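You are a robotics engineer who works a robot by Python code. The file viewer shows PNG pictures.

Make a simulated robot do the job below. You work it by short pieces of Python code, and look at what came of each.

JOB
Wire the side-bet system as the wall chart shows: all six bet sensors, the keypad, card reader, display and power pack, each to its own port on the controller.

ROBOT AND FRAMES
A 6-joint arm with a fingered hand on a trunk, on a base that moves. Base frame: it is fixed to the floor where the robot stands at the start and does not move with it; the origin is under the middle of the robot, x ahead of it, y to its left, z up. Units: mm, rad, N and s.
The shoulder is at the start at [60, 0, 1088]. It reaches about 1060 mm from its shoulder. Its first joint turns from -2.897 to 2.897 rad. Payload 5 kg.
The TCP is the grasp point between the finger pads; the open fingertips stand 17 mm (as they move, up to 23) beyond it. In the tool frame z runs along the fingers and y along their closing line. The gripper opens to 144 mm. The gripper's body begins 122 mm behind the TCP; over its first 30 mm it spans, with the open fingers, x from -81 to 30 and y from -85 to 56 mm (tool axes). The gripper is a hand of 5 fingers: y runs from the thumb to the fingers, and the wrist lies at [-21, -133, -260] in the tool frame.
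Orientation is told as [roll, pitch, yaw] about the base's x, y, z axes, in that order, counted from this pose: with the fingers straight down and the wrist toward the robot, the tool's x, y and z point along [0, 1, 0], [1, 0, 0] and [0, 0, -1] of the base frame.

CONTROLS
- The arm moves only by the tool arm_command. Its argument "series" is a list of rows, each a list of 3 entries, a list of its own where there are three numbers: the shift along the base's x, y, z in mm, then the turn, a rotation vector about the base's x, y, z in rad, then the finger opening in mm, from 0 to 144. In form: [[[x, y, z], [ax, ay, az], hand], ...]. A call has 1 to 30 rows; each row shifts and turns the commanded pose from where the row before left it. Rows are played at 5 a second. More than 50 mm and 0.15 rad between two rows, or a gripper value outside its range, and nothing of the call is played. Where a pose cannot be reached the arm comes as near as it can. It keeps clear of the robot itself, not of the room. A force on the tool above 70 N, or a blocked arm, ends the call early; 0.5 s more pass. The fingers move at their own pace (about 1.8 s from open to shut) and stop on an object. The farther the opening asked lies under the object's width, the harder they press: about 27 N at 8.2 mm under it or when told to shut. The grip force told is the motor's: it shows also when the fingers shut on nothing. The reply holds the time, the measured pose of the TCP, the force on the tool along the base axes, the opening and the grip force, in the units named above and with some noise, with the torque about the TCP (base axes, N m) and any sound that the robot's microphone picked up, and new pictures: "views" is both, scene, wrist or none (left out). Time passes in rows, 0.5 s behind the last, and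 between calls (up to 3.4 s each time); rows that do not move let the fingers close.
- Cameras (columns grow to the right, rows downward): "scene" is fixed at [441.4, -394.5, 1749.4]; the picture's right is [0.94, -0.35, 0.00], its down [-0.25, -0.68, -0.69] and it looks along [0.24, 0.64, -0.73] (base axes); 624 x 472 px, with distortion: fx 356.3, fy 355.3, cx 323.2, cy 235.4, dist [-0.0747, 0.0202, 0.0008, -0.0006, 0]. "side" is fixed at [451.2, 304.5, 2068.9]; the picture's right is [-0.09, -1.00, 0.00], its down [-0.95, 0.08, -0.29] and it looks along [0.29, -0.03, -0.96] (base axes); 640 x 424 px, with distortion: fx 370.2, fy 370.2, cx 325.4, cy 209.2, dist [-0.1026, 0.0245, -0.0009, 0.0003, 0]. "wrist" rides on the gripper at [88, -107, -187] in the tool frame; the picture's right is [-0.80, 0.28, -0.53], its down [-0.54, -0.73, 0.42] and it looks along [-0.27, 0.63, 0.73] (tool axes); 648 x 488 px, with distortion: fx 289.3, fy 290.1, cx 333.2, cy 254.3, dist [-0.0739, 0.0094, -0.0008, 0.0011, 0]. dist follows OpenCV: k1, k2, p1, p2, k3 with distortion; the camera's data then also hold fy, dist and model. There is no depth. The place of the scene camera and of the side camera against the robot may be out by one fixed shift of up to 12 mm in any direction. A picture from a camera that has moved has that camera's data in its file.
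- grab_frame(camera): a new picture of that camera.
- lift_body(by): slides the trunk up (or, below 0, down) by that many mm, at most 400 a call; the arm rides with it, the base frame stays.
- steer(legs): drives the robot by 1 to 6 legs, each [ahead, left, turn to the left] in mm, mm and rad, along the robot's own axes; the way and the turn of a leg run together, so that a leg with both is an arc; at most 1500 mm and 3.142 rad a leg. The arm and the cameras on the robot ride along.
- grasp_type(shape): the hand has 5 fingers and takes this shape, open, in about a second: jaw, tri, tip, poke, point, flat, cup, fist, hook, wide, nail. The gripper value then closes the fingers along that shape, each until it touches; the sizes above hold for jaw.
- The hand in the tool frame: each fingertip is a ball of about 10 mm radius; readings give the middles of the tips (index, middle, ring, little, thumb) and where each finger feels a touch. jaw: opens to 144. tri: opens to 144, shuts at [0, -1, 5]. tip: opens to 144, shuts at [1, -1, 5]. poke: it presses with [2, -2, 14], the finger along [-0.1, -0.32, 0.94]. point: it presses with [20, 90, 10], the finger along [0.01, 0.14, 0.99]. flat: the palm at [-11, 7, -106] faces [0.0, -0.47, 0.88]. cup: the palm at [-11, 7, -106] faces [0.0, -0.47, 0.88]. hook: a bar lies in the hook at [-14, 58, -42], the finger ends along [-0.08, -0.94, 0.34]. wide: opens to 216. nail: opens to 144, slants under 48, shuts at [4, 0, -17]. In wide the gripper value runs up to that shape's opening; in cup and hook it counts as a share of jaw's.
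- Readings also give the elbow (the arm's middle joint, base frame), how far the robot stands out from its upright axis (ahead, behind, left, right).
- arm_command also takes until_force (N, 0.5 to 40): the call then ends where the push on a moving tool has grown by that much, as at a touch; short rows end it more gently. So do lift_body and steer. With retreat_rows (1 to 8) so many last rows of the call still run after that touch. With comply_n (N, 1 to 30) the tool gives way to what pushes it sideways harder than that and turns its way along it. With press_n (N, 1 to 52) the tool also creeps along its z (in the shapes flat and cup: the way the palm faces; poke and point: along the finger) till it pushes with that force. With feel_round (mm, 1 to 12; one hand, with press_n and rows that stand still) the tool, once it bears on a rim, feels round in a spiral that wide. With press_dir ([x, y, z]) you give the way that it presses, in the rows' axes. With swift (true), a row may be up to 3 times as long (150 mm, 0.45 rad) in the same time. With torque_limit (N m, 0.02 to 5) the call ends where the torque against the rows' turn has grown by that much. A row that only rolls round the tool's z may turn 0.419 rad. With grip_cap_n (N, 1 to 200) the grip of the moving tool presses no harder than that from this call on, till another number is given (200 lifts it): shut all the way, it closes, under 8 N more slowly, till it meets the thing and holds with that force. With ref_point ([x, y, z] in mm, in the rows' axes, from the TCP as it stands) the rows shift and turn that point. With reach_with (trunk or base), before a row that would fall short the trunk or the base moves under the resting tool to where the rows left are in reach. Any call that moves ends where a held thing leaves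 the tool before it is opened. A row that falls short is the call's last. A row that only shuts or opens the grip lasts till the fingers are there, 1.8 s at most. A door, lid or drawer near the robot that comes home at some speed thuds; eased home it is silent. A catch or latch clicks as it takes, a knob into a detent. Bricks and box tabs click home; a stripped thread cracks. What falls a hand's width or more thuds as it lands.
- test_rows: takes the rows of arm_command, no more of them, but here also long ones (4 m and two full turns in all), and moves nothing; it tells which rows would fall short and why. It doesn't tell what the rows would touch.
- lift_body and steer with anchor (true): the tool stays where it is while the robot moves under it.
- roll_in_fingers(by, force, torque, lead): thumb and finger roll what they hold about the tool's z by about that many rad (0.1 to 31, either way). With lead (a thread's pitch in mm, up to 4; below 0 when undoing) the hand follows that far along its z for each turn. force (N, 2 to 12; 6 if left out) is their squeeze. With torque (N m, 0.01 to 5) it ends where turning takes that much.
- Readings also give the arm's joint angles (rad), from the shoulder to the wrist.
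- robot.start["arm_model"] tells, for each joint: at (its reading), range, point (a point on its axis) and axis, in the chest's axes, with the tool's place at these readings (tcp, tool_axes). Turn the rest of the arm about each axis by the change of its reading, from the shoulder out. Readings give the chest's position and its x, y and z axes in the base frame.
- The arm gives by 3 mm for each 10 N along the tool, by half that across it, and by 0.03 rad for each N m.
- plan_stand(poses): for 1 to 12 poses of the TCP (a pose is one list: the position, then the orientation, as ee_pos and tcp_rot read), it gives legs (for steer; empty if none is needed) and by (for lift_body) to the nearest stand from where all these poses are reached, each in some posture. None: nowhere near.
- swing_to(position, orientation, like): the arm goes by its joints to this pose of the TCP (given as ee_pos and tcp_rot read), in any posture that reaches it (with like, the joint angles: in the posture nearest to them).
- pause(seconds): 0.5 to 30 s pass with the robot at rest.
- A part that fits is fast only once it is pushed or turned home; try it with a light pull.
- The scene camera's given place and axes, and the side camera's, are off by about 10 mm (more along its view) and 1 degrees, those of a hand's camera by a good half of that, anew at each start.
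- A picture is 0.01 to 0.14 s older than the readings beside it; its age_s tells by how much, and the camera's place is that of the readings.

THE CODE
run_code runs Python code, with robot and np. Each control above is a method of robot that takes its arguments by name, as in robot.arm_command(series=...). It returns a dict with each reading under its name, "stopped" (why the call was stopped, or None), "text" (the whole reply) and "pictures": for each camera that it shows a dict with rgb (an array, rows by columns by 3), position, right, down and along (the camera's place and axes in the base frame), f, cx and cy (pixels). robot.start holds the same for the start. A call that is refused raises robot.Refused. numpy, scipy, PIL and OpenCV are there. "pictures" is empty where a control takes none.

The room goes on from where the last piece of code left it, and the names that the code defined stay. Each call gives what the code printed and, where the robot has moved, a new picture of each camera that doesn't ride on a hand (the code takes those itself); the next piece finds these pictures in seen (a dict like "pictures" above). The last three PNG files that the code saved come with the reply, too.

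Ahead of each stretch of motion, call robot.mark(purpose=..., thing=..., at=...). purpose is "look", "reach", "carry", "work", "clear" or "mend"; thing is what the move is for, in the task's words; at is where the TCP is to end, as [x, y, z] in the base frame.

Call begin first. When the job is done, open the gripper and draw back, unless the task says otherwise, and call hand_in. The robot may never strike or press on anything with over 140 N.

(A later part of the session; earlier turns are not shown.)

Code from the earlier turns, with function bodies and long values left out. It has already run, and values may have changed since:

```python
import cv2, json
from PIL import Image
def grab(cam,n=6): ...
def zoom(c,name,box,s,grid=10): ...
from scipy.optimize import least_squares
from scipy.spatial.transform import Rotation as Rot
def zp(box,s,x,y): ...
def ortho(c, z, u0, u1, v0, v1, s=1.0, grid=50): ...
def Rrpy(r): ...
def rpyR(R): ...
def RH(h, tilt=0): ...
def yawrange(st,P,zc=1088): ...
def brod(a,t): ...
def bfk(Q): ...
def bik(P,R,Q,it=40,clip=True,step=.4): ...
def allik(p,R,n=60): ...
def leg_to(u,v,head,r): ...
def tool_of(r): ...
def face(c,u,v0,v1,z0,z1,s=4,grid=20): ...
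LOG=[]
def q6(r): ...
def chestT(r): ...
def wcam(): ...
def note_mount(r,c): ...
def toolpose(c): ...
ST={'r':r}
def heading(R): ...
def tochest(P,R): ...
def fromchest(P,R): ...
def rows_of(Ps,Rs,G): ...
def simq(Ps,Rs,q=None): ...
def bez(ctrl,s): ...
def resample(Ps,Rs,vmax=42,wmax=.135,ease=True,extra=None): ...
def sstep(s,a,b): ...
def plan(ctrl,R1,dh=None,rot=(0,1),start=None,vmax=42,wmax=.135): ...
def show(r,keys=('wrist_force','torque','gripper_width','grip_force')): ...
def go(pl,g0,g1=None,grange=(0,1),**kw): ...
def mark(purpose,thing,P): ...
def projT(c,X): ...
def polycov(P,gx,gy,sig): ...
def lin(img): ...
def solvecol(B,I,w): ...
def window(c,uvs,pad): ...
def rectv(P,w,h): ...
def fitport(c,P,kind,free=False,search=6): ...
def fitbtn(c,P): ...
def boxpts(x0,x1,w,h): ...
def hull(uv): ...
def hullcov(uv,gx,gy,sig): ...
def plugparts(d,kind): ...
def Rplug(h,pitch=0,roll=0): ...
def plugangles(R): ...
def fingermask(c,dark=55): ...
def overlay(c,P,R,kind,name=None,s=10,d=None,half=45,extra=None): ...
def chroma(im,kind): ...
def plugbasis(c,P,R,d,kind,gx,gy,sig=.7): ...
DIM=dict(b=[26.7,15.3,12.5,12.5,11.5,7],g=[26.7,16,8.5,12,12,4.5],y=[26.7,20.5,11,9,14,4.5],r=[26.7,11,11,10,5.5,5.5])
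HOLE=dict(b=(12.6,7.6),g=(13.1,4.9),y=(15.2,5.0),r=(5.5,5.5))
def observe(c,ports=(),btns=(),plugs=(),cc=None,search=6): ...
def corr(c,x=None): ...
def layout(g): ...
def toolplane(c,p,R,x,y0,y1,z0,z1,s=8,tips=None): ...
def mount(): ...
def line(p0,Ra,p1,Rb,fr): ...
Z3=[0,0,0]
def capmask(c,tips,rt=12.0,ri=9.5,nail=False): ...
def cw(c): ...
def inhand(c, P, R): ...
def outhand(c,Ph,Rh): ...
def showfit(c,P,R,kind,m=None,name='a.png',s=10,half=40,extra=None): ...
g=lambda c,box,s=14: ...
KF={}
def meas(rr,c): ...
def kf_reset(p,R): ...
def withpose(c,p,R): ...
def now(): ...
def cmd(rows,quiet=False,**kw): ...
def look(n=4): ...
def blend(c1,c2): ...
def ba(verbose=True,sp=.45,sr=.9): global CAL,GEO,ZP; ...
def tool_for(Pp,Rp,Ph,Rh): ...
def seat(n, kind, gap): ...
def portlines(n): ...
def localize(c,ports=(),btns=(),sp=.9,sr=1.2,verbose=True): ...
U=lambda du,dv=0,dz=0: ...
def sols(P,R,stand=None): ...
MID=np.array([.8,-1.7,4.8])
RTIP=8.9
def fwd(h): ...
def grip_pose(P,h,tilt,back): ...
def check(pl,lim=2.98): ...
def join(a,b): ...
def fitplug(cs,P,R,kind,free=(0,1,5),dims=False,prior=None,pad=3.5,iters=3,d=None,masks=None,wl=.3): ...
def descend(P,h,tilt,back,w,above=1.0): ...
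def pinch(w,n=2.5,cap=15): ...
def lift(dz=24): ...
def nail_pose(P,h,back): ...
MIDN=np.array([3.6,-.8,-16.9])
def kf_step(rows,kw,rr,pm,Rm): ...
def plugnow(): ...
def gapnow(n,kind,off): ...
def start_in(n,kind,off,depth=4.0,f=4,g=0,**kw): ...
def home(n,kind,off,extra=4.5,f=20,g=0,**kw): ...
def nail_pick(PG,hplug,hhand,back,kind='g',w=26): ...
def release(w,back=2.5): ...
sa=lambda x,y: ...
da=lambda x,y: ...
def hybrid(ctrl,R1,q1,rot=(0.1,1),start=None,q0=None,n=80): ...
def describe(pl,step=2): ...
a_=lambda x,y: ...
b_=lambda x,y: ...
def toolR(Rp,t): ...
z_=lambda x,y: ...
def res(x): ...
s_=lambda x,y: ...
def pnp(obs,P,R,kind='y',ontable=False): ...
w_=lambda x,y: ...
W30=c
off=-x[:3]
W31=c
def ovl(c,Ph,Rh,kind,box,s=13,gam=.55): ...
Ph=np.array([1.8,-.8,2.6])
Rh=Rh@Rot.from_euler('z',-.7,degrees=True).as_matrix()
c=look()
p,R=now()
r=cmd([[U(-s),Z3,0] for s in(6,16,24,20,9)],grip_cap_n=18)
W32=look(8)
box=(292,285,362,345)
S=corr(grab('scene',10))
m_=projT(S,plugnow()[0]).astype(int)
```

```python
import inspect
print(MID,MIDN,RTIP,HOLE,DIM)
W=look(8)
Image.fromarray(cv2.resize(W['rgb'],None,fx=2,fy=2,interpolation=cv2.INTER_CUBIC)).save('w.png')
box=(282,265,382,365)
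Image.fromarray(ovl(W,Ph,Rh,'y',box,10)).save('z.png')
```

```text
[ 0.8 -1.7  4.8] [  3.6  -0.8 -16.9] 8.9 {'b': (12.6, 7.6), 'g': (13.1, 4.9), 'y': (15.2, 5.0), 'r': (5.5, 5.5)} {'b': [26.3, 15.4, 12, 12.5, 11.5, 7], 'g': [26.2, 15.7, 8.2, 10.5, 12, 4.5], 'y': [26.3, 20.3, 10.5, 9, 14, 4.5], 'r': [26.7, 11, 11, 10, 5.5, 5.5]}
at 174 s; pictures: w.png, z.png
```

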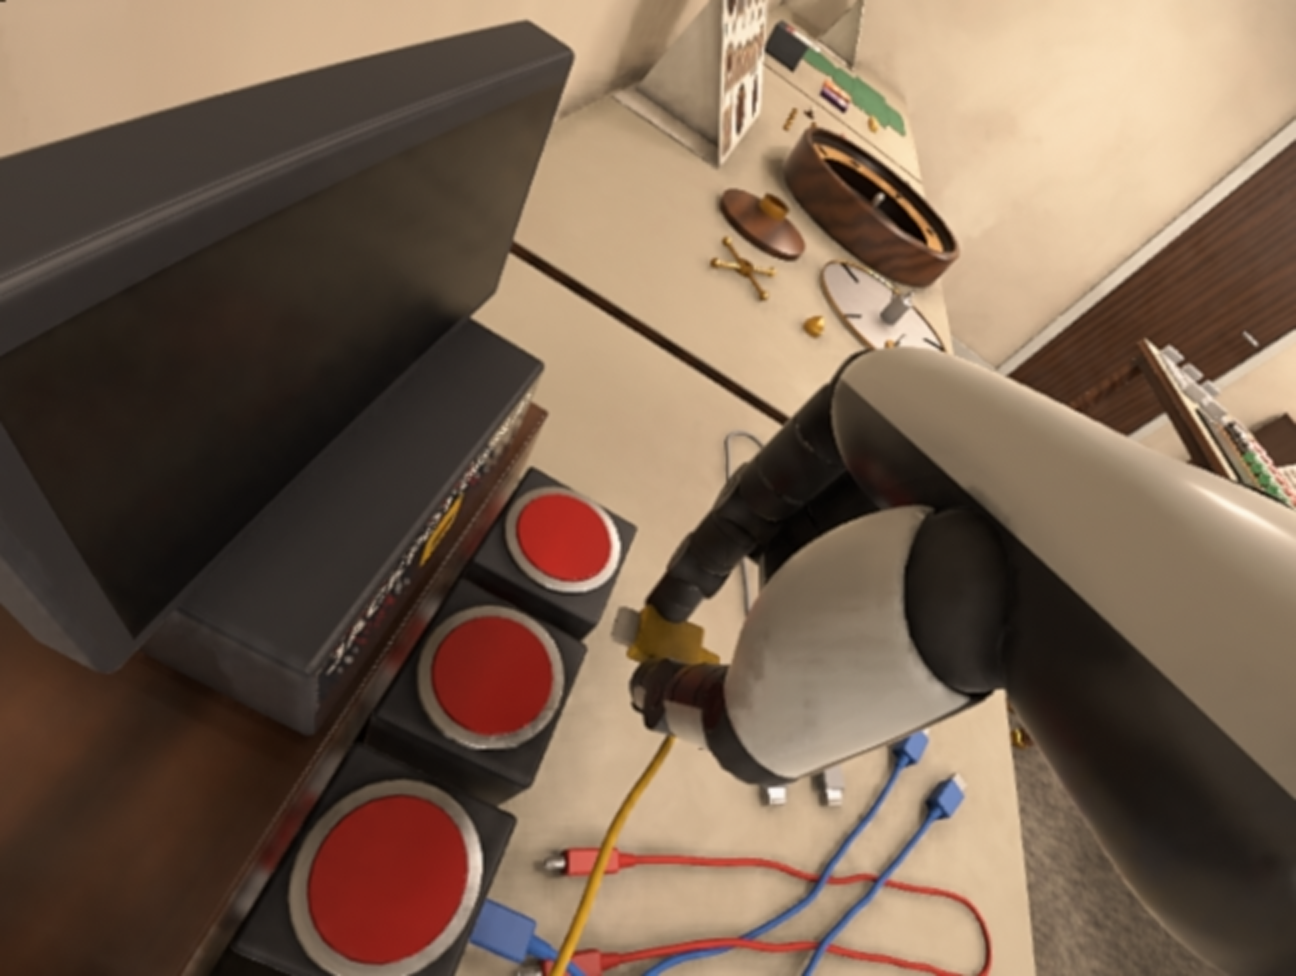

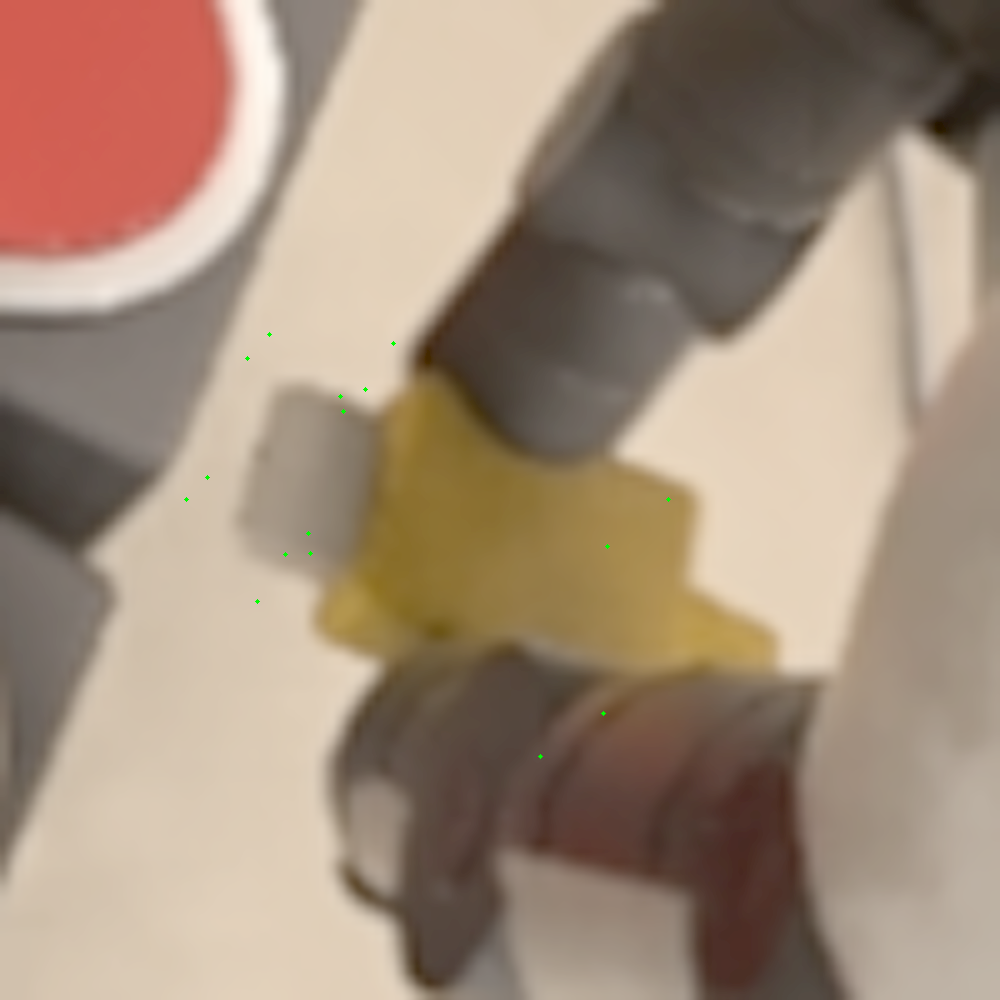

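```python
S=corr(grab('scene',10)); D=corr(grab('side',10))
P,R=plugnow(); print(P,plugangles(R))
for c,n in ((S,'s.png'),(D,'d.png')):
    uv=projT(c,P); print(uv)
    b=(int(uv[0])-30,int(uv[1])-30,int(uv[0])+30,int(uv[1])+30); zoom(c,n,b,14)
Image.fromarray(np.hstack([cv2.resize(S['rgb'],None,fx=1.6,fy=1.6,interpolation=cv2.INTER_CUBIC)[:678],cv2.resize(D['rgb'],None,fx=1.6,fy=1.6,interpolation=cv2.INTER_CUBIC)[:678]])).save('a.png')
```

```text
[ 858.81 -291.72  963.72] [-1.07 -0.27 -0.05]
[433.35 293.41]
[394.22 165.37]
at 174 s; pictures: s.png, d.png
```

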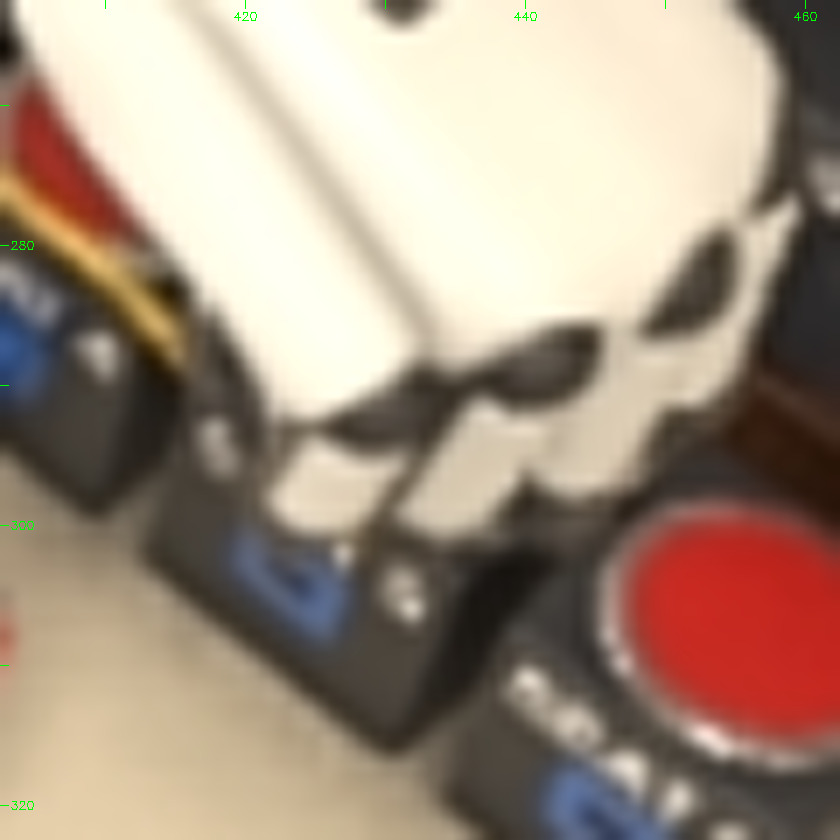

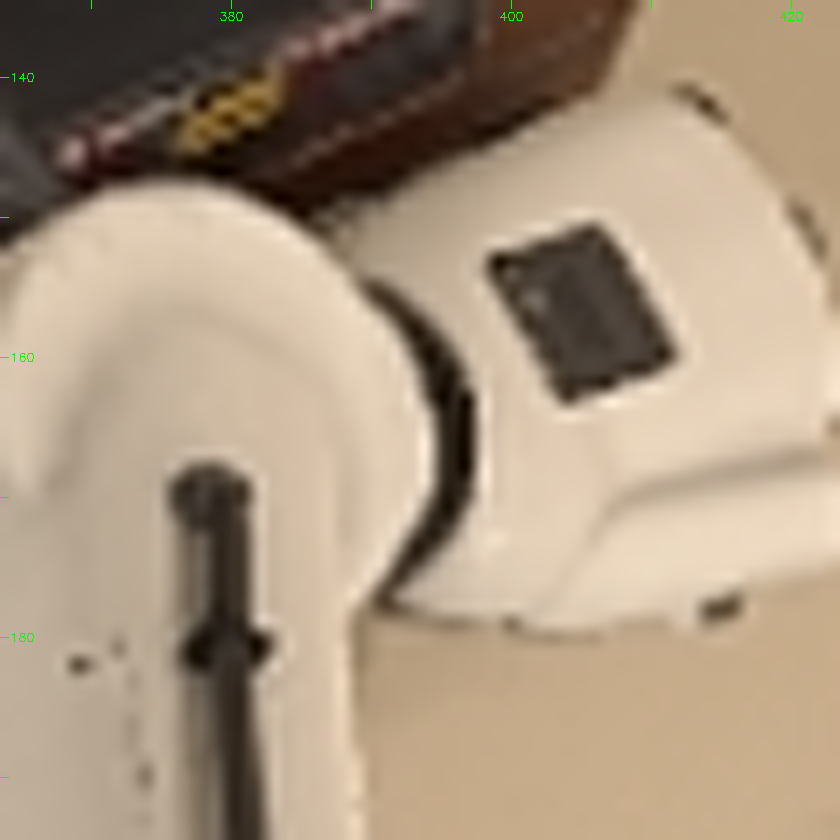

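```python
for i,(rows,kw,r) in enumerate(LOG):
    ft=r['fingertips']; 
    t=ft['tips'] if isinstance(ft,dict) and 'tips' in ft else ft
    print(i,len(rows),{k:v for k,v in kw.items() if k!='press_dir'},'w',r['gripper_width'],'gf',r.get('grip_force'),np.array(t)[[0,4]].tolist() if not isinstance(t,dict) else t, (r['stopped'] or '')[:30])
print(ST['r']['text'])
```

```text
0 9 {} w 70.8 gf 0.1 [[0.2, 44.1, 4.2], [-0.5, -47.0, 2.2]] 
1 10 {} w 30.2 gf 0.0 [[4.0, 23.4, -16.6], [3.1, -24.5, -19.1]] 
2 8 {} w 32.9 gf 2.5 [[0.9, 22.2, 5.6], [0.2, -27.6, 3.9]] 
3 12 {'until_force': 2.5} w 24.9 gf 0.0 [[1.4, 21.5, 5.7], [0.1, -24.5, 3.6]] stopped in row 9: the force on
4 3 {'press_n': 2, 'grip_cap_n': 15} w 12.5 gf 6.9 [[1.2, 14.6, 5.2], [1.2, -17.9, 4.2]] 
5 3 {} w 10.9 gf 6.9 [[0.9, 14.0, 5.4], [-0.2, -18.3, 4.6]] 
6 7 {} w 11.4 gf 6.8 [[0.9, 14.0, 5.4], [1.4, -17.9, 3.7]] 
7 15 {'until_force': 6, 'grip_cap_n': 200} w 8.4 gf 27.0 [[4.0, 13.9, 6.0], [-0.4, -16.5, 4.0]] stopped in row 12: the force o
8 10 {'until_force': 20} w 8.8 gf 27.6 [[1.6, 12.7, 6.1], [-0.9, -16.3, 4.0]] 
9 2 {} w 22.5 gf 0.0 [[0.0, 21.8, 5.8], [-0.3, -23.4, 4.7]] 
10 19 {} w 24.2 gf 0.2 [[0.1, 23.4, 5.5], [0.0, -24.3, 4.5]] 
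11 6 {'until_force': 4} w 24.2 gf 0.0 [[0.1, 23.4, 5.5], [0.0, -24.3, 4.5]] 
12 5 {'press_n': 3, 'grip_cap_n': 12} w 7.4 gf 11.5 [[1.6, 14.4, 7.1], [-0.3, -18.9, 5.4]] 
13 3 {} w 7.6 gf 5.5 [[1.8, 6.7, 4.1], [0.0, -13.5, 3.9]] 
14 10 {'until_force': 1.5} w 2.6 gf 5.3 [[3.3, 5.5, 5.0], [-0.5, -13.2, 4.3]] stopped in row 8: the force on
15 2 {} w 25.2 gf 0.1 [[0.9, 22.6, 5.1], [0.0, -23.5, 4.4]] 
16 6 {} w 25.2 gf 0.1 [[0.3, 21.9, 6.3], [0.0, -23.5, 4.4]] 
17 10 {} w 25.6 gf 0.0 [[4.0, 23.2, -15.6], [3.1, -24.8, -18.2]] 
18 10 {'until_force': 2} w 25.1 gf 0.0 [[3.0, 23.6, -16.5], [3.1, -24.8, -18.2]] stopped in row 9: the force on
19 5 {'press_n': 3, 'grip_cap_n': 5} w 10.9 gf 5.1 [[3.7, 15.0, -16.2], [3.0, -17.9, -17.7]] 
20 4 {} w 9.1 gf 5.0 [[3.7, 15.0, -15.3], [3.0, -17.9, -17.7]] 
21 16 {'grip_cap_n': 16} w 8.0 gf 16.0 [[4.5, 14.0, -15.8], [4.5, -18.3, -16.8]] 
22 7 {} w 6.8 gf 15.7 [[3.7, 13.7, -14.9], [3.1, -16.9, -17.4]] 
23 7 {'until_force': 4} w 6.8 gf 16.0 [[4.6, 14.8, -14.3], [3.1, -16.9, -17.4]] 
24 8 {'until_force': 12} w 6.9 gf 16.0 [[5.0, 14.0, -15.7], [3.1, -16.9, -17.4]] 
25 5 {'grip_cap_n': 20} w 12.6 gf 19.6 [[4.8, 15.8, -15.7], [3.1, -16.4, -18.8]] 
26 7 {'until_force': 16} w 12.0 gf 20.1 [[4.8, 15.8, -15.7], [1.1, -16.0, -18.8]] 
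27 2 {} w 16.3 gf 0.1 [[4.8, 19.5, -15.6], [1.0, -20.6, -19.5]] 
28 23 {} w 26.0 gf 0.1 [[3.3, 23.1, -15.4], [3.3, -24.5, -18.6]] 
29 9 {'until_force': 2} w 26.0 gf 0.0 [[3.3, 23.1, -15.4], [3.3, -24.5, -18.6]] 
30 5 {'press_n': 3, 'grip_cap_n': 5} w 13.5 gf 4.7 [[4.7, 15.3, -16.3], [3.0, -19.0, -18.3]] 
31 4 {} w 12.9 gf 5.4 [[4.7, 15.3, -16.3], [3.0, -19.0, -18.3]] 
32 23 {'grip_cap_n': 18} w 11.7 gf 18.6 [[5.2, 14.1, -15.9], [3.0, -18.1, -18.4]] 
33 8 {'until_force': 4.5} w 11.6 gf 18.2 [[5.2, 14.1, -15.9], [3.0, -18.1, -18.4]] 
34 8 {'until_force': 15} w 11.2 gf 18.0 [[5.2, 14.1, -15.9], [1.5, -17.5, -18.9]] 
35 3 {} w 23.2 gf 0.0 [[5.1, 22.5, -16.1], [1.4, -25.2, -18.3]] 
36 15 {} w 26.3 gf 0.0 [[2.9, 22.9, -16.7], [2.8, -24.2, -18.4]] 
37 8 {} w 26.3 gf 0.1 [[2.9, 22.9, -16.7], [2.8, -24.2, -18.4]] 
38 30 {} w 32.7 gf 0.1 [[0.1, 25.4, 4.7], [0.8, -27.0, 4.3]] 
39 11 {} w 32.7 gf 0.0 [[0.1, 25.4, 4.7], [0.8, -27.0, 4.3]] 
40 6 {'until_force': 3} w 32.0 gf 0.0 [[0.1, 25.4, 4.7], [0.8, -27.0, 4.3]] 
41 2 {'grip_cap_n': 14} w 3.0 gf 14.3 [[1.9, 10.2, 4.7], [-1.6, -12.6, 3.9]] 
42 6 {'until_force': 3} w 0.5 gf 13.6 [[3.2, 4.6, 4.1], [-1.8, -8.8, 3.6]] stopped in row 5: the held thi
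43 5 {} w 39.3 gf 0.0 [[0.5, 29.3, 6.0], [0.1, -31.7, 3.9]] 
44 5 {'grip_cap_n': 8} w 0.2 gf 0.0 [[3.2, 5.5, 6.6], [0.2, -14.6, 4.7]] 
45 12 {'until_force': 3} w 0.2 gf 8.2 [[1.8, 7.3, 6.0], [-0.8, -8.9, 5.0]] stopped in row 9: the force on
46 11 {'press_n': 3} w 0.2 gf 7.9 [[1.7, 5.1, 6.3], [-1.1, -12.0, 4.5]] 
47 7 {} w 27.7 gf 0.1 [[-0.3, 23.0, 5.8], [0.1, -25.5, 3.8]] 
48 7 {'until_force': 3} w 27.6 gf 0.1 [[0.1, 23.8, 5.7], [0.1, -25.5, 3.8]] 
49 2 {'grip_cap_n': 16} w 18.1 gf 7.2 [[1.0, 16.9, 4.9], [0.2, -20.4, 4.4]] 
50 15 {'until_force': 4, 'grip_cap_n': 22} w 17.1 gf 10.0 [[1.2, 16.4, 7.4], [1.2, -19.7, 4.6]] 
51 20 {'until_force': 3.5} w 16.2 gf 10.3 [[1.5, 17.0, 5.5], [1.2, -19.7, 4.6]] 
52 7 {'grip_cap_n': 200} w 15.6 gf 12.3 [[3.0, 17.0, 6.6], [-0.3, -17.7, 3.9]] 
53 7 {'until_force': 4.5} w 16.7 gf 22.9 [[1.0, 17.3, 6.0], [0.2, -19.2, 3.5]] 
54 8 {'until_force': 15} w 12.6 gf 27.3 [[2.6, 14.2, 4.4], [-6.8, -16.0, 2.4]] stopped in row 5: the force on
55 5 {'grip_cap_n': 18} w 14.4 gf 8.4 [[2.4, 14.8, 4.5], [-3.7, -17.8, 3.5]] 
time: 173.9
ee_pos: [905.1, 33.1, 966.7]
tcp_rot: [0.114, -0.065, -1.193]
wrist_force: [0.4, 0.1, -0.7]
torque: [0.05, 0.0, 0.01]
gripper_width: 14.4
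grip_force: 8.4
shape: tip
fingertips: [[2.4, 14.8, 4.5], [-12.3, -2.9, -84.7], [-35.6, -5.8, -93.3], [-53.1, -8.2, -100.5], [-3.7, -17.8, 3.5]]
touch: [[1.8, 11.0, 4.6], -, -, -, [-2.5, -10.3, 4.8]]
joint angles: [0.476, 0.543, 0.0, 1.515, -1.082, 0.937, 1.384]
elbow: [423.0, 197.5, 1370.1]
joints allow a turn about the tool's z of: [1.222, -0.698]
trunk travel left (down, up): [-497.0, 93.0]
robot x, y, heading: [149.7, 198.1, 0.371]
stands out: [723.0, 319.0, 319.0, 477.0]
chest position: [153.4, 199.3, 1087.6]
chest axes: [[0.934, 0.3574, -0.0012], [-0.3574, 0.934, 0.0005], [0.0013, -0.0001, 1.0]]
at 174 s; pictures: none, as the robot has not moved
```

```python
L,Wd,H,l,w,h=DIM['y']
bx=(282,265)
obs=[((L/2+l,-w/2,h/2),zp(bx,10,285,378)),((L/2+l,w/2,-h/2),zp(bx,10,232,522)),((L/2,-Wd/2,H/2),zp(bx,10,425,366)),((L/2,Wd/2,-H/2),zp(bx,10,308,630)),((-L/2,-Wd/2,H/2),zp(bx,10,702,490))]
p,Rt=KF['true']
def fit_hand(c,obs,touch,P0,R0,kind,sn=.8,wpix=.5):
    L,Wd,H=DIM[kind][:3]; p,Rt=toolpose(c['raw'])
    T=[p+Rt@np.array(t) for t in touch]
    def res(x):
        P=P0+x[:3]; R=R0@Rot.from_rotvec(x[3:]).as_matrix()
        e=[(projT(c,P+R@np.array(a))-np.array(uv))/wpix for a,uv in obs]
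        ti=R.T@(T[0]-P); tt=R.T@(T[1]-P)
        return np.r_[np.concatenate(e),(ti[1]+tt[1])/2/sn,x[3:]/.3]
    so=least_squares(res,np.zeros(6)); cov=np.linalg.inv(so.jac.T@so.jac)
    return P0+so.x[:3],R0@Rot.from_rotvec(so.x[3:]).as_matrix(),so.fun,cov
P0,R0=plugnow()
P1,R1,f,cov=fit_hand(W,obs,[(1.8,11,4.6),(-2.5,-10.3,4.8)],P0,R0,'y')
print(P1,plugangles(R1),f.round(1),np.sqrt(np.diag(cov))*[1,1,1,57,57,57])
Ph1,Rh1=inhand(W,P1,R1); print(Ph1)
m=capmask(W,ST['r']['fingertips'])
P2,R2,_,q=fitplug(W,P1,R1,'y',free=(0,1,2,3,4,5),masks=[m],prior=[2,1,2,6,6,6],iters=2); print(P2,plugangles(R2),q,inhand(W,P2,R2)[0])
a=showfit(W,P1,R1,'y',m,name='a.png',s=12,half=36); b=showfit(W,P2,R2,'y',m,name='b.png',s=12,half=36)
```

```text
[ 854.69 -293.36  963.21] [ 0.01 -9.31 12.61] [ 1.5 -1.1 -0.5  1.3 -2.2  0.2  0.8 -0.9  0.5  0.6  0.   0.7  0.5  0. ] [0.31 0.57 0.97 3.28 2.74 1.69]
[-2.39  0.74  2.73]
[ 855.16 -292.18  964.63] [ 2.24 -6.9   7.61] 0.9476831404687668 [-1.73 -0.33  1.3 ]
at 174 s; pictures: a.png, b.png
```

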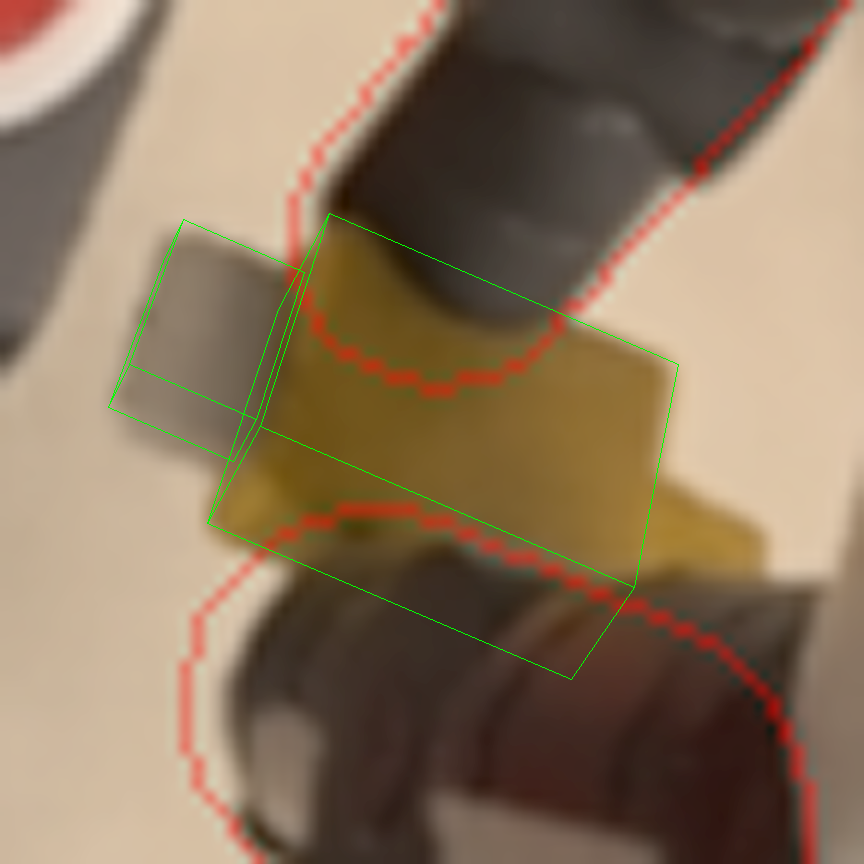

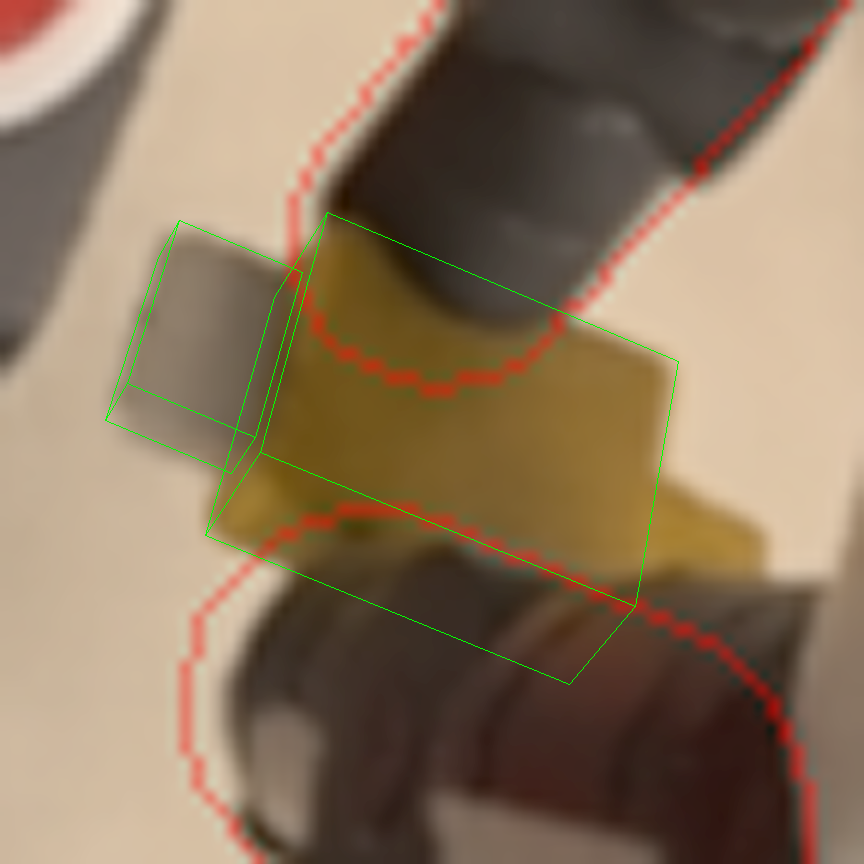

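```python
tgt=np.array([803,-296,863.])
mark('mend','yellow plug for the display',tgt-[0,0,5])
pl=plan([[806,-294,950],tgt+[0,0,35],tgt],RH(0,14)); check(pl)
r=go(pl,0)
r=cmd([[U(0,0,-1.6),Z3,0]]*4,until_force=1.5)
print(now()[0])
W=look(4); Image.fromarray(cv2.resize(W['rgb'],None,fx=2,fy=2,interpolation=cv2.INTER_CUBIC)).save('w.png')
```

```text
rows 5 maxerr 0.0 max dq 0.15 qmax [ 0.58  0.54  1.82 -1.08  0.94  1.87] qmin [ 0.48  0.47  1.52 -1.23  0.53  1.38] end [ 0.58  0.54  1.82 -1.23  0.53  1.87]
   !! turn jump [-1.07  1.13 -0.27]
t 175.5 stop None | tcp [ 802.77 -296.36  862.72] h -38.14 z-axis [-39.95 -39.95] | [-0.8, 0.2, 0.3] [0.02, 0.01, -0.04] 12.2 8.4 q [ 0.58  0.54  1.81 -1.24  0.55  1.87]
    ['touch: [[2.1, 11.8, 6.2], -, -, -, [-1.9, -10.8, 4.0]]', "joints allow a turn about the tool's z of: [2.618, -0.349]"]
t 177.0 stop stopped in row 4: the force on the tool changed by as much as was asked; the commanded pose now lies on the row's line, as far along as the tool got | tcp [ 802.7  -296.85  858.35] h -38.11 z-axis [-39.92 -39.98] | [-0.6, 0.6, -0.3] [0.02, -0.02, -0.03] 13.7 9.8 q [ 0.58  0.55  1.81 -1.25  0.54  1.88]
    ['touch: [[1.6, 10.8, 5.2], -, -, -, [-2.3, -10.5, 5.1]]', "joints allow a turn about the tool's z of: [2.618, -0.349]", "stopped in row 4: the force on the tool changed by as much as was asked; the commanded pose now lies on the row's line, as far along as the tool got"]
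[ 802.7  -296.85  858.35]
at 177 s; pictures: scene, side, w.png
```

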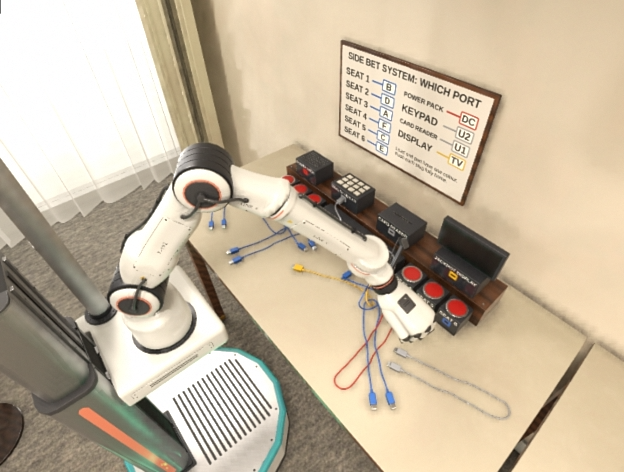

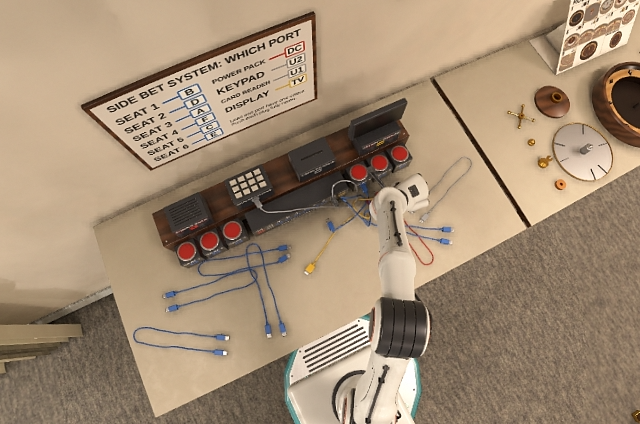

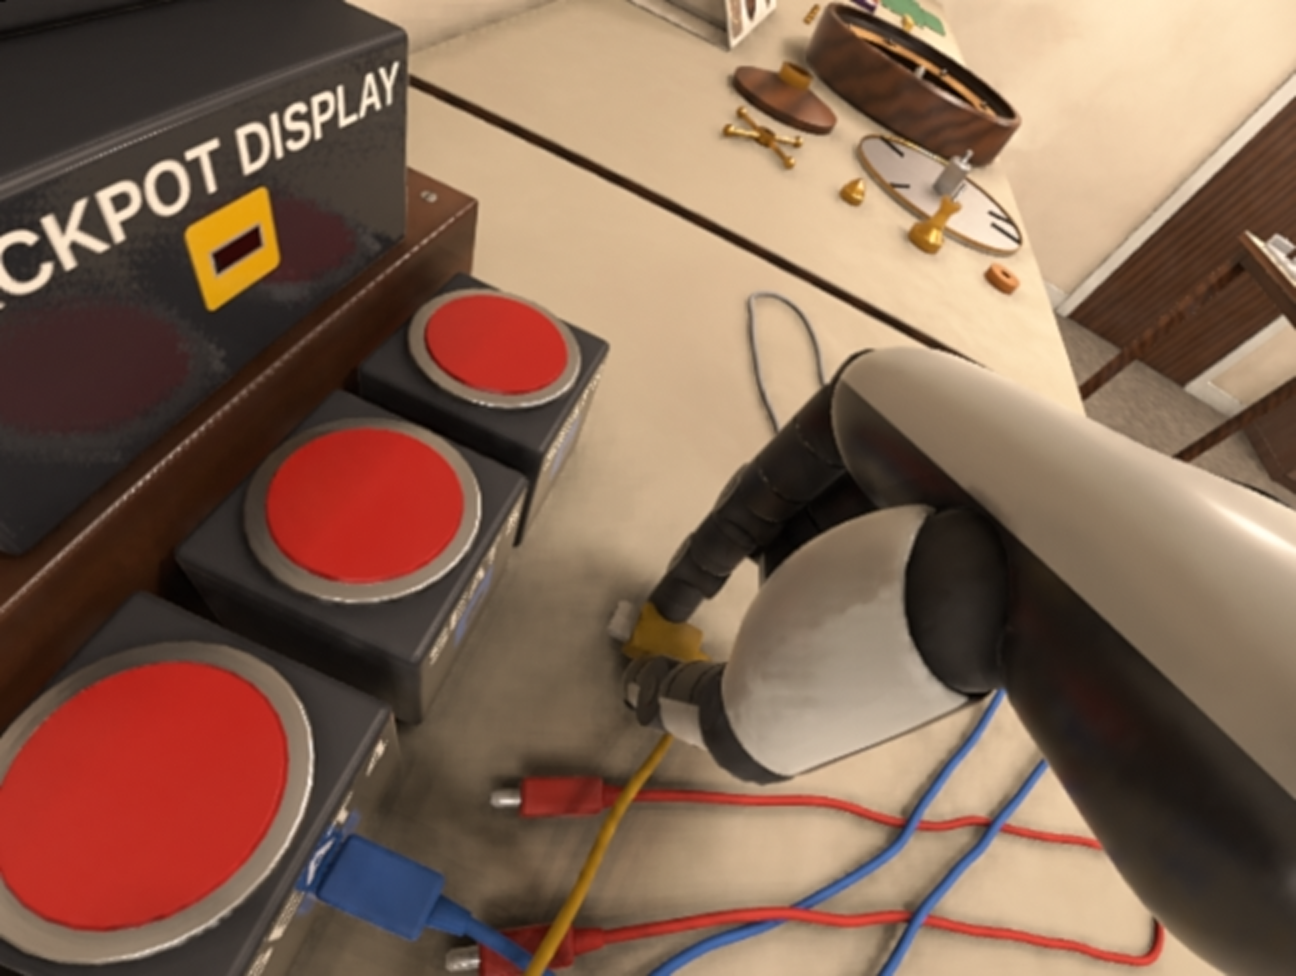

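```python
p,R=now()
r=cmd([[Z3,Z3,30],[Z3,Z3,34],[Z3,Z3,34]])
pl=plan([p+[-3,0,20],p+[-8,2,36]],RH(-3,7),vmax=16); r=go(pl,34)
W=look(6); Image.fromarray(cv2.resize(W['rgb'],None,fx=2,fy=2,interpolation=cv2.INTER_CUBIC)).save('w.png')
```

```text
t 178.9 stop None | tcp [ 802.65 -297.09  858.3 ] h -38.10 z-axis [-39.92 -39.99] | [1.7, 0.1, -0.4] [0.0, -0.03, 0.03] 36.6 0.1 q [ 0.58  0.55  1.81 -1.25  0.54  1.88]
    ['mean force: [0.02, 0.34, 0.59]', 'touch: [-, -, -, -, [-7.6, -29.5, 13.7]]', "joints allow a turn about the tool's z of: [2.618, -0.349]"]
   !! pose jump [  5.48  -2.89 -28.03]
   !! turn jump [-0.87  0.77 -0.16]
t 180.9 stop None | tcp [ 800.18 -297.74  866.32] h -24.96 z-axis [-32.73 -39.06] | [-0.2, -0.3, -0.1] [0.0, 0.02, 0.04] 35.1 0.0 q [ 0.74  0.5   1.92 -0.79  0.08  1.7 ]
    ["out of reach, approached as far as the arm can: row 4 (row 4: the arm can't take that pose from this posture; short by 3.0 mm and 0.105 rad)", "joints allow a turn about the tool's z of: [3.491, -4.887]"]
at 181 s; pictures: scene, side, w.png
```

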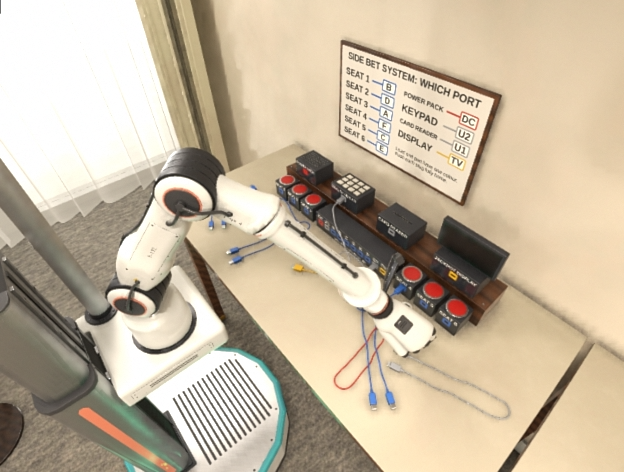

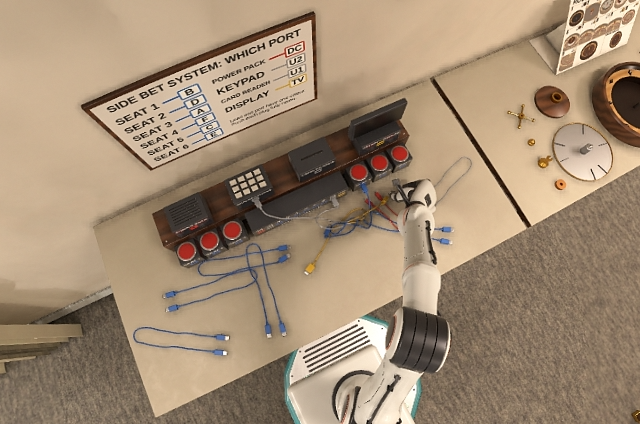

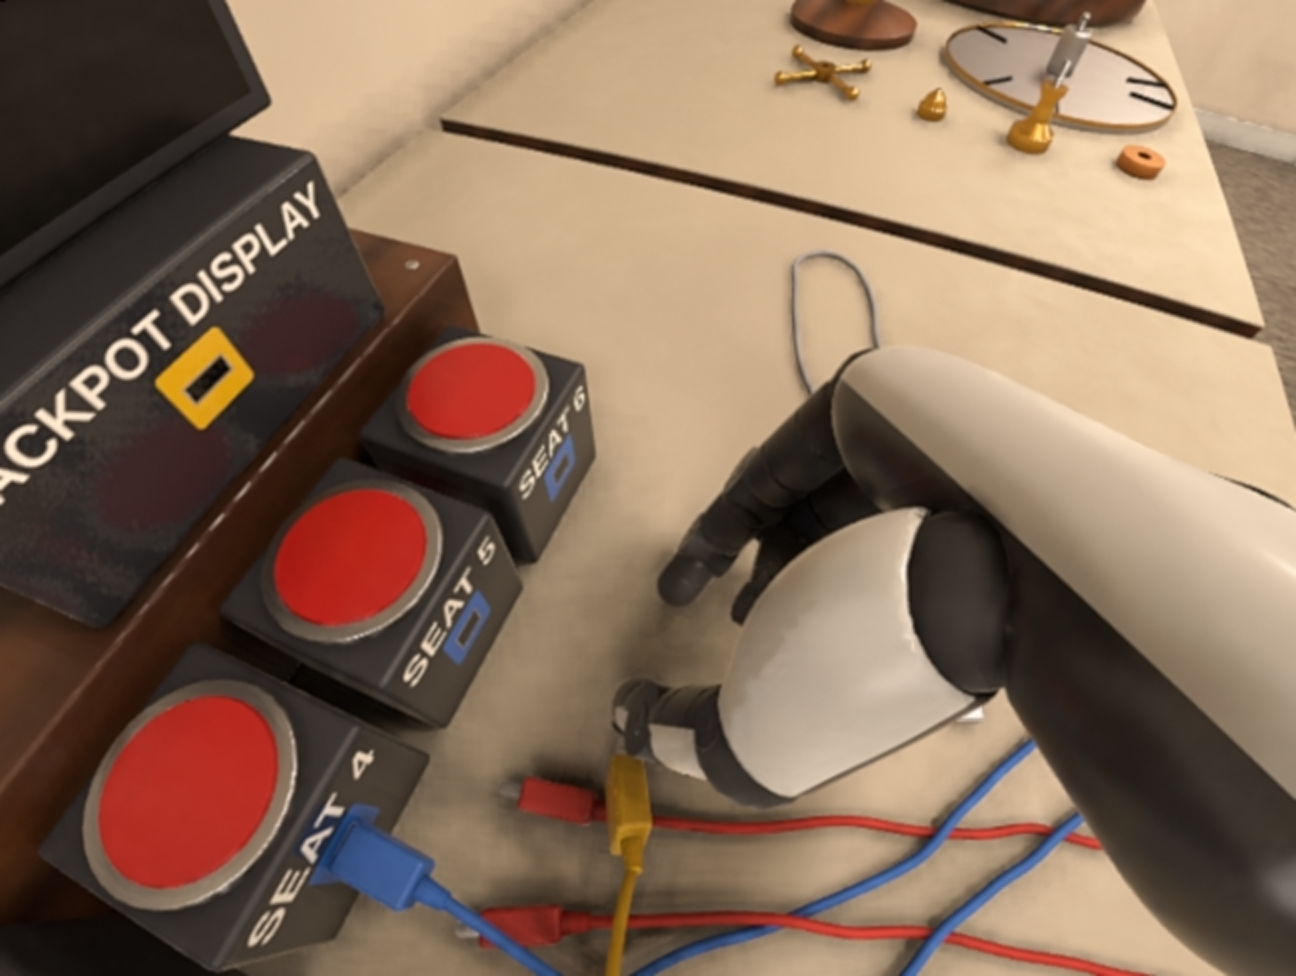

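```python
import types,dis
used={}
def names(co):
    s=set()
    for ins in dis.get_instructions(co):
        if ins.opname in('LOAD_GLOBAL','LOAD_NAME'): s.add(ins.argval)
    for k in co.co_consts:
        if isinstance(k,types.CodeType): s|=names(k)
    return s
G_=globals()
for k_,v_ in list(G_.items()):
    if isinstance(v_,types.FunctionType) and v_.__globals__ is G_:
        for n_ in names(v_.__code__):
            if n_ in G_ and not callable(G_[n_]) and not isinstance(G_[n_],types.ModuleType): used.setdefault(n_,[]).append(k_)
for n_,v_ in used.items(): print(n_,v_)
```

```text
robot ['grab', 'wcam', 'cmd', 'mark']
W24 ['res']
p ['res']
pts ['res']
Rh0 ['res']
uv ['res']
Rt ['res']
RT ['toT', 'toB', 'toolpose', 'tochest', 'fromchest', 'plugbasis', 'overlay', 'meas', 'withpose']
AM ['fk', 'bfk']
AP ['fk', 'bfk']
AQ ['fk', 'yawrange', 'bfk']
AA ['fk', 'bfk']
AR ['ik', 'bik', 'allik']
R0 ['Rrpy', 'rpyR']
rng ['allik']
JI ['q6']
MOUNT ['note_mount']
_mt ['mount']
KF ['now', 'kf_reset', 'kf_step', 'look', 'plugnow']
ST ['tochest', 'fromchest', 'simq', 'cmd', 'hybrid']
LOG ['cmd']
HOLE ['fitport', 'portlines']
FACES ['plugbasis', 'overlay']
DIM ['fitplug', 'overlay', 'ba', 'seat', 'home', 'pnp', 'ovl', 'fit_hand']
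VIEW ['observe', 'ba']
HP ['observe']
PT ['observe', 'ba', 'seat', 'portlines', 'localize']
KIND ['observe', 'portlines', 'localize']
CS ['corr', 'ba']
CAL ['corr', 'ba']
CT ['layout']
GEO ['ba']
OB ['ba']
PL ['ba']
PT0 ['ba']
C0 ['ba']
ZP ['ba', 'grip_pose', 'nail_pose', 'pnp']
RTIP ['grip_pose']
MID ['grip_pose']
Z3 ['release', 'pinch', 'start_in', 'home']
MIDN ['nail_pose', 'nail_pick']
Rh ['plugnow']
Ph ['plugnow']
x0 ['z_']
y0 ['z_']
at 181 s; pictures: none, as the robot has not moved
```

```python
R0=np.array([[0,1,0],[1,0,0],[0,0,-1.]])
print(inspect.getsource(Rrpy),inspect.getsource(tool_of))
PROT={k_:G_[k_] for k_ in 'RT AM AP AQ AA AR R0 JI MOUNT _mt KF ST LOG HOLE FACES DIM PT KIND CS CAL ZP RTIP MID MIDN Z3'.split()}
PROT.update({k_:v_ for k_,v_ in G_.items() if isinstance(v_,types.FunctionType) and k_ in 'U tri face line plan go look zoom zp seat home lift pinch check mark now meas show corr grab cw lin fk ik rod bez ray proj projT toT toB RH fwd heading mount window sols ortho overlay'.split()})
def guard():
    bad=[k for k,v in PROT.items() if G_[k] is not v]
    assert not bad, bad
def cmd(rows,quiet=False,**kw):
    guard()
    r=robot.arm_command(series=rows,**kw); ST['r']=r; LOG.append((rows,kw,{k:v for k,v in r.items() if k!='pictures'}))
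    kf_step(rows,kw,r,*meas(r,wcam()))
    if not quiet: show(r)
    return r
ms=[meas(ST['r'],wcam()) for _ in range(4)]
kf_reset(np.mean([x[0] for x in ms],0),Rot.from_matrix([x[1] for x in ms]).mean().as_matrix()); KF['true']=now()
show(ST['r'])
W=look(8); S=corr(grab('scene',8)); D=corr(grab('side',8))
zoom(W,'w.png',(240,340,400,488),6)
zoom(D,'d.png',(300,170,460,270),7)
zoom(S,'s.png',(330,250,460,370),7)
```

```text
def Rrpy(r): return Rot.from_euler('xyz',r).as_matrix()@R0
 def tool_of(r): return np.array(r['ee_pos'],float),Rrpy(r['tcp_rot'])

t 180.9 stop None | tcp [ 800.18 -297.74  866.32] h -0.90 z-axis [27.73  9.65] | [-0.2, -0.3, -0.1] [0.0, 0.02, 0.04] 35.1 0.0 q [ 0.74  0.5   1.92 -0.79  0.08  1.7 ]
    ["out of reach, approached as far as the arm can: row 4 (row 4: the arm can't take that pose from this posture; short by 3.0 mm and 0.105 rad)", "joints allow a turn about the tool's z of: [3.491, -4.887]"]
at 181 s; pictures: w.png, d.png, s.png
```

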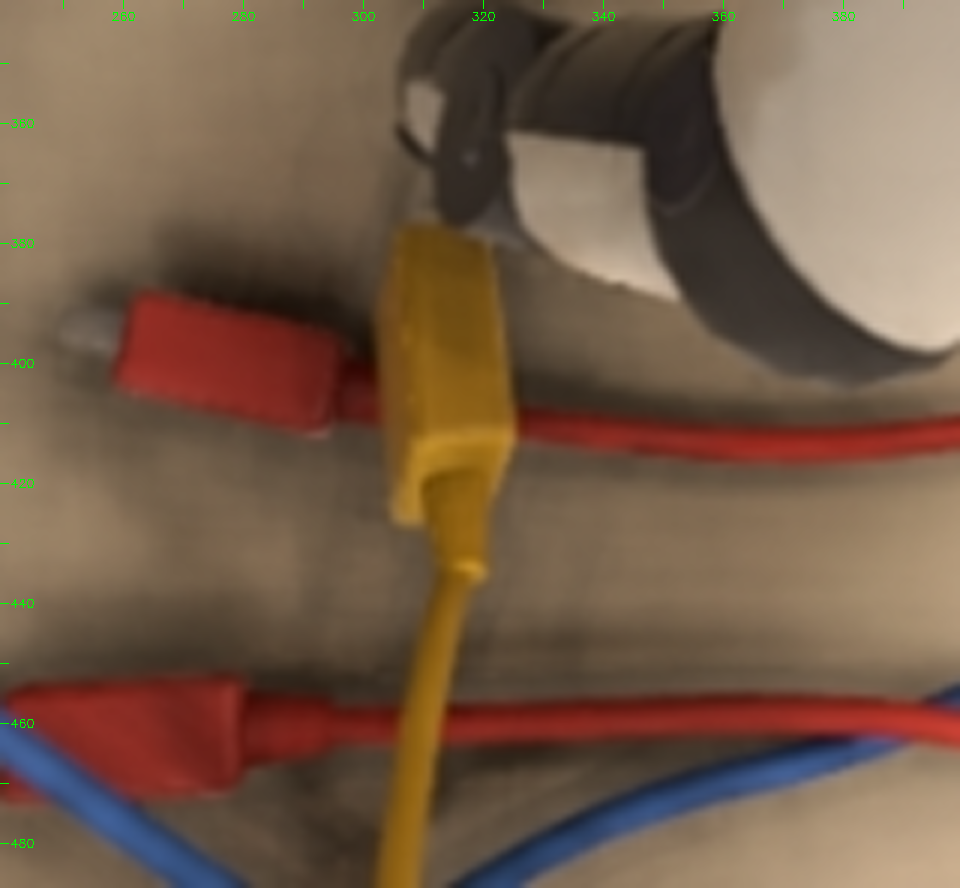

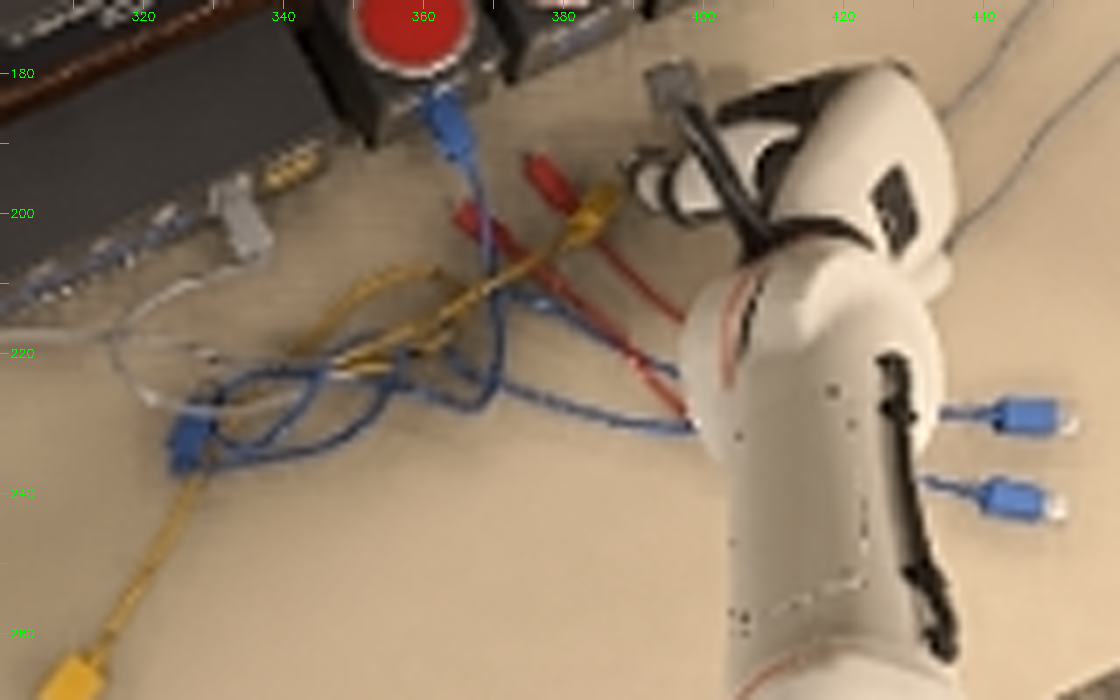

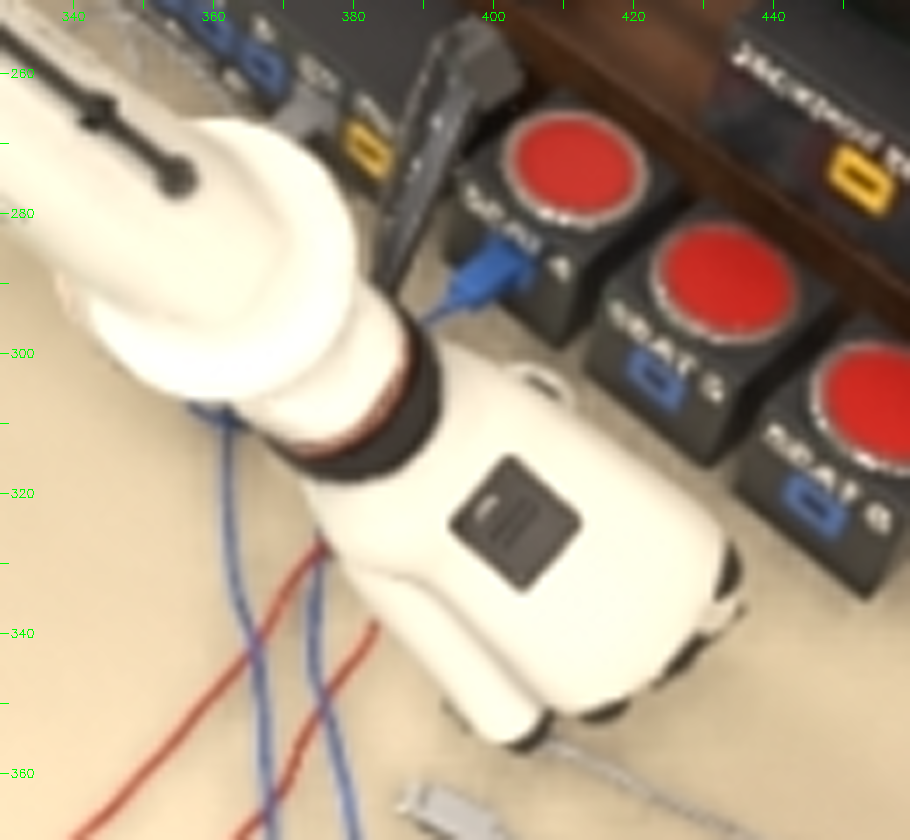

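```python
def pts_obs(c,box,s,lst,sg=.6): return (c,[a for a,b in lst],[zp(box,s,*b) for a,b in lst],sg)
L_,W_,H_=DIM['y'][:3]
# plug frame with roll +90: +y is up, +z points to the plug's right
o1=pts_obs(W,(240,340),6,[((-L_/2,W_/2,-H_/2),(415,433)),((-L_/2,W_/2,H_/2),(517,429)),((-L_/2,-W_/2,-H_/2),(391,524)),((L_/2,W_/2,-H_/2),(398,225)),((L_/2,-W_/2,-H_/2),(377,312)),((-L_/2-10,0,0),(466,570))])
o2=pts_obs(D,(300,170),7,[((0,0,0),(592,214))],.8)
Py,Ry,f_=pnp([o1,o2],np.array([795,-235,862.]),Rplug(-70,-10,90),'y')
print(Py,plugangles(Ry),f_.round(1))
print((Py+np.vstack(plugparts(DIM['y'],'y')[:2])@Ry.T).round(1))
overlay(W,Py,Ry,'y','a.png',s=8,half=55); overlay(D,Py,Ry,'y','b.png',s=16,half=22)
Image.fromarray(ortho(D,850,560,900,-440,160,s=2.2)).save('c.png')
```

```text
[ 791.44 -237.27  862.9 ] [-59.67 -24.42 103.85] [ 1.3  0.5 -0.8  0.2  0.9 -0.1  0.1 -1.  -0.3  0.6 -0.8 -0.3  0.6 -0.5 -0.1 -0.1  0.   0.2  0.1 -0.3  0. ]
[[ 790.1 -220.1  860.5]
 [ 780.8 -224.3  858.2]
 [ 790.  -229.6  878.5]
 [ 780.7 -233.8  876.2]
 [ 802.2 -240.7  849.6]
 [ 792.9 -245.   847.3]
 [ 802.1 -250.2  867.6]
 [ 792.8 -254.5  865.3]
 [ 799.5 -243.4  851.8]
 [ 795.5 -245.2  850.8]
 [ 799.5 -250.   864.1]
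 [ 795.5 -251.8  863.2]
 [ 803.6 -250.5  848. ]
 [ 799.7 -252.3  847.1]
 [ 803.6 -257.   860.4]
 [ 799.6 -258.9  859.4]]
at 181 s; pictures: a.png, b.png, c.png
```

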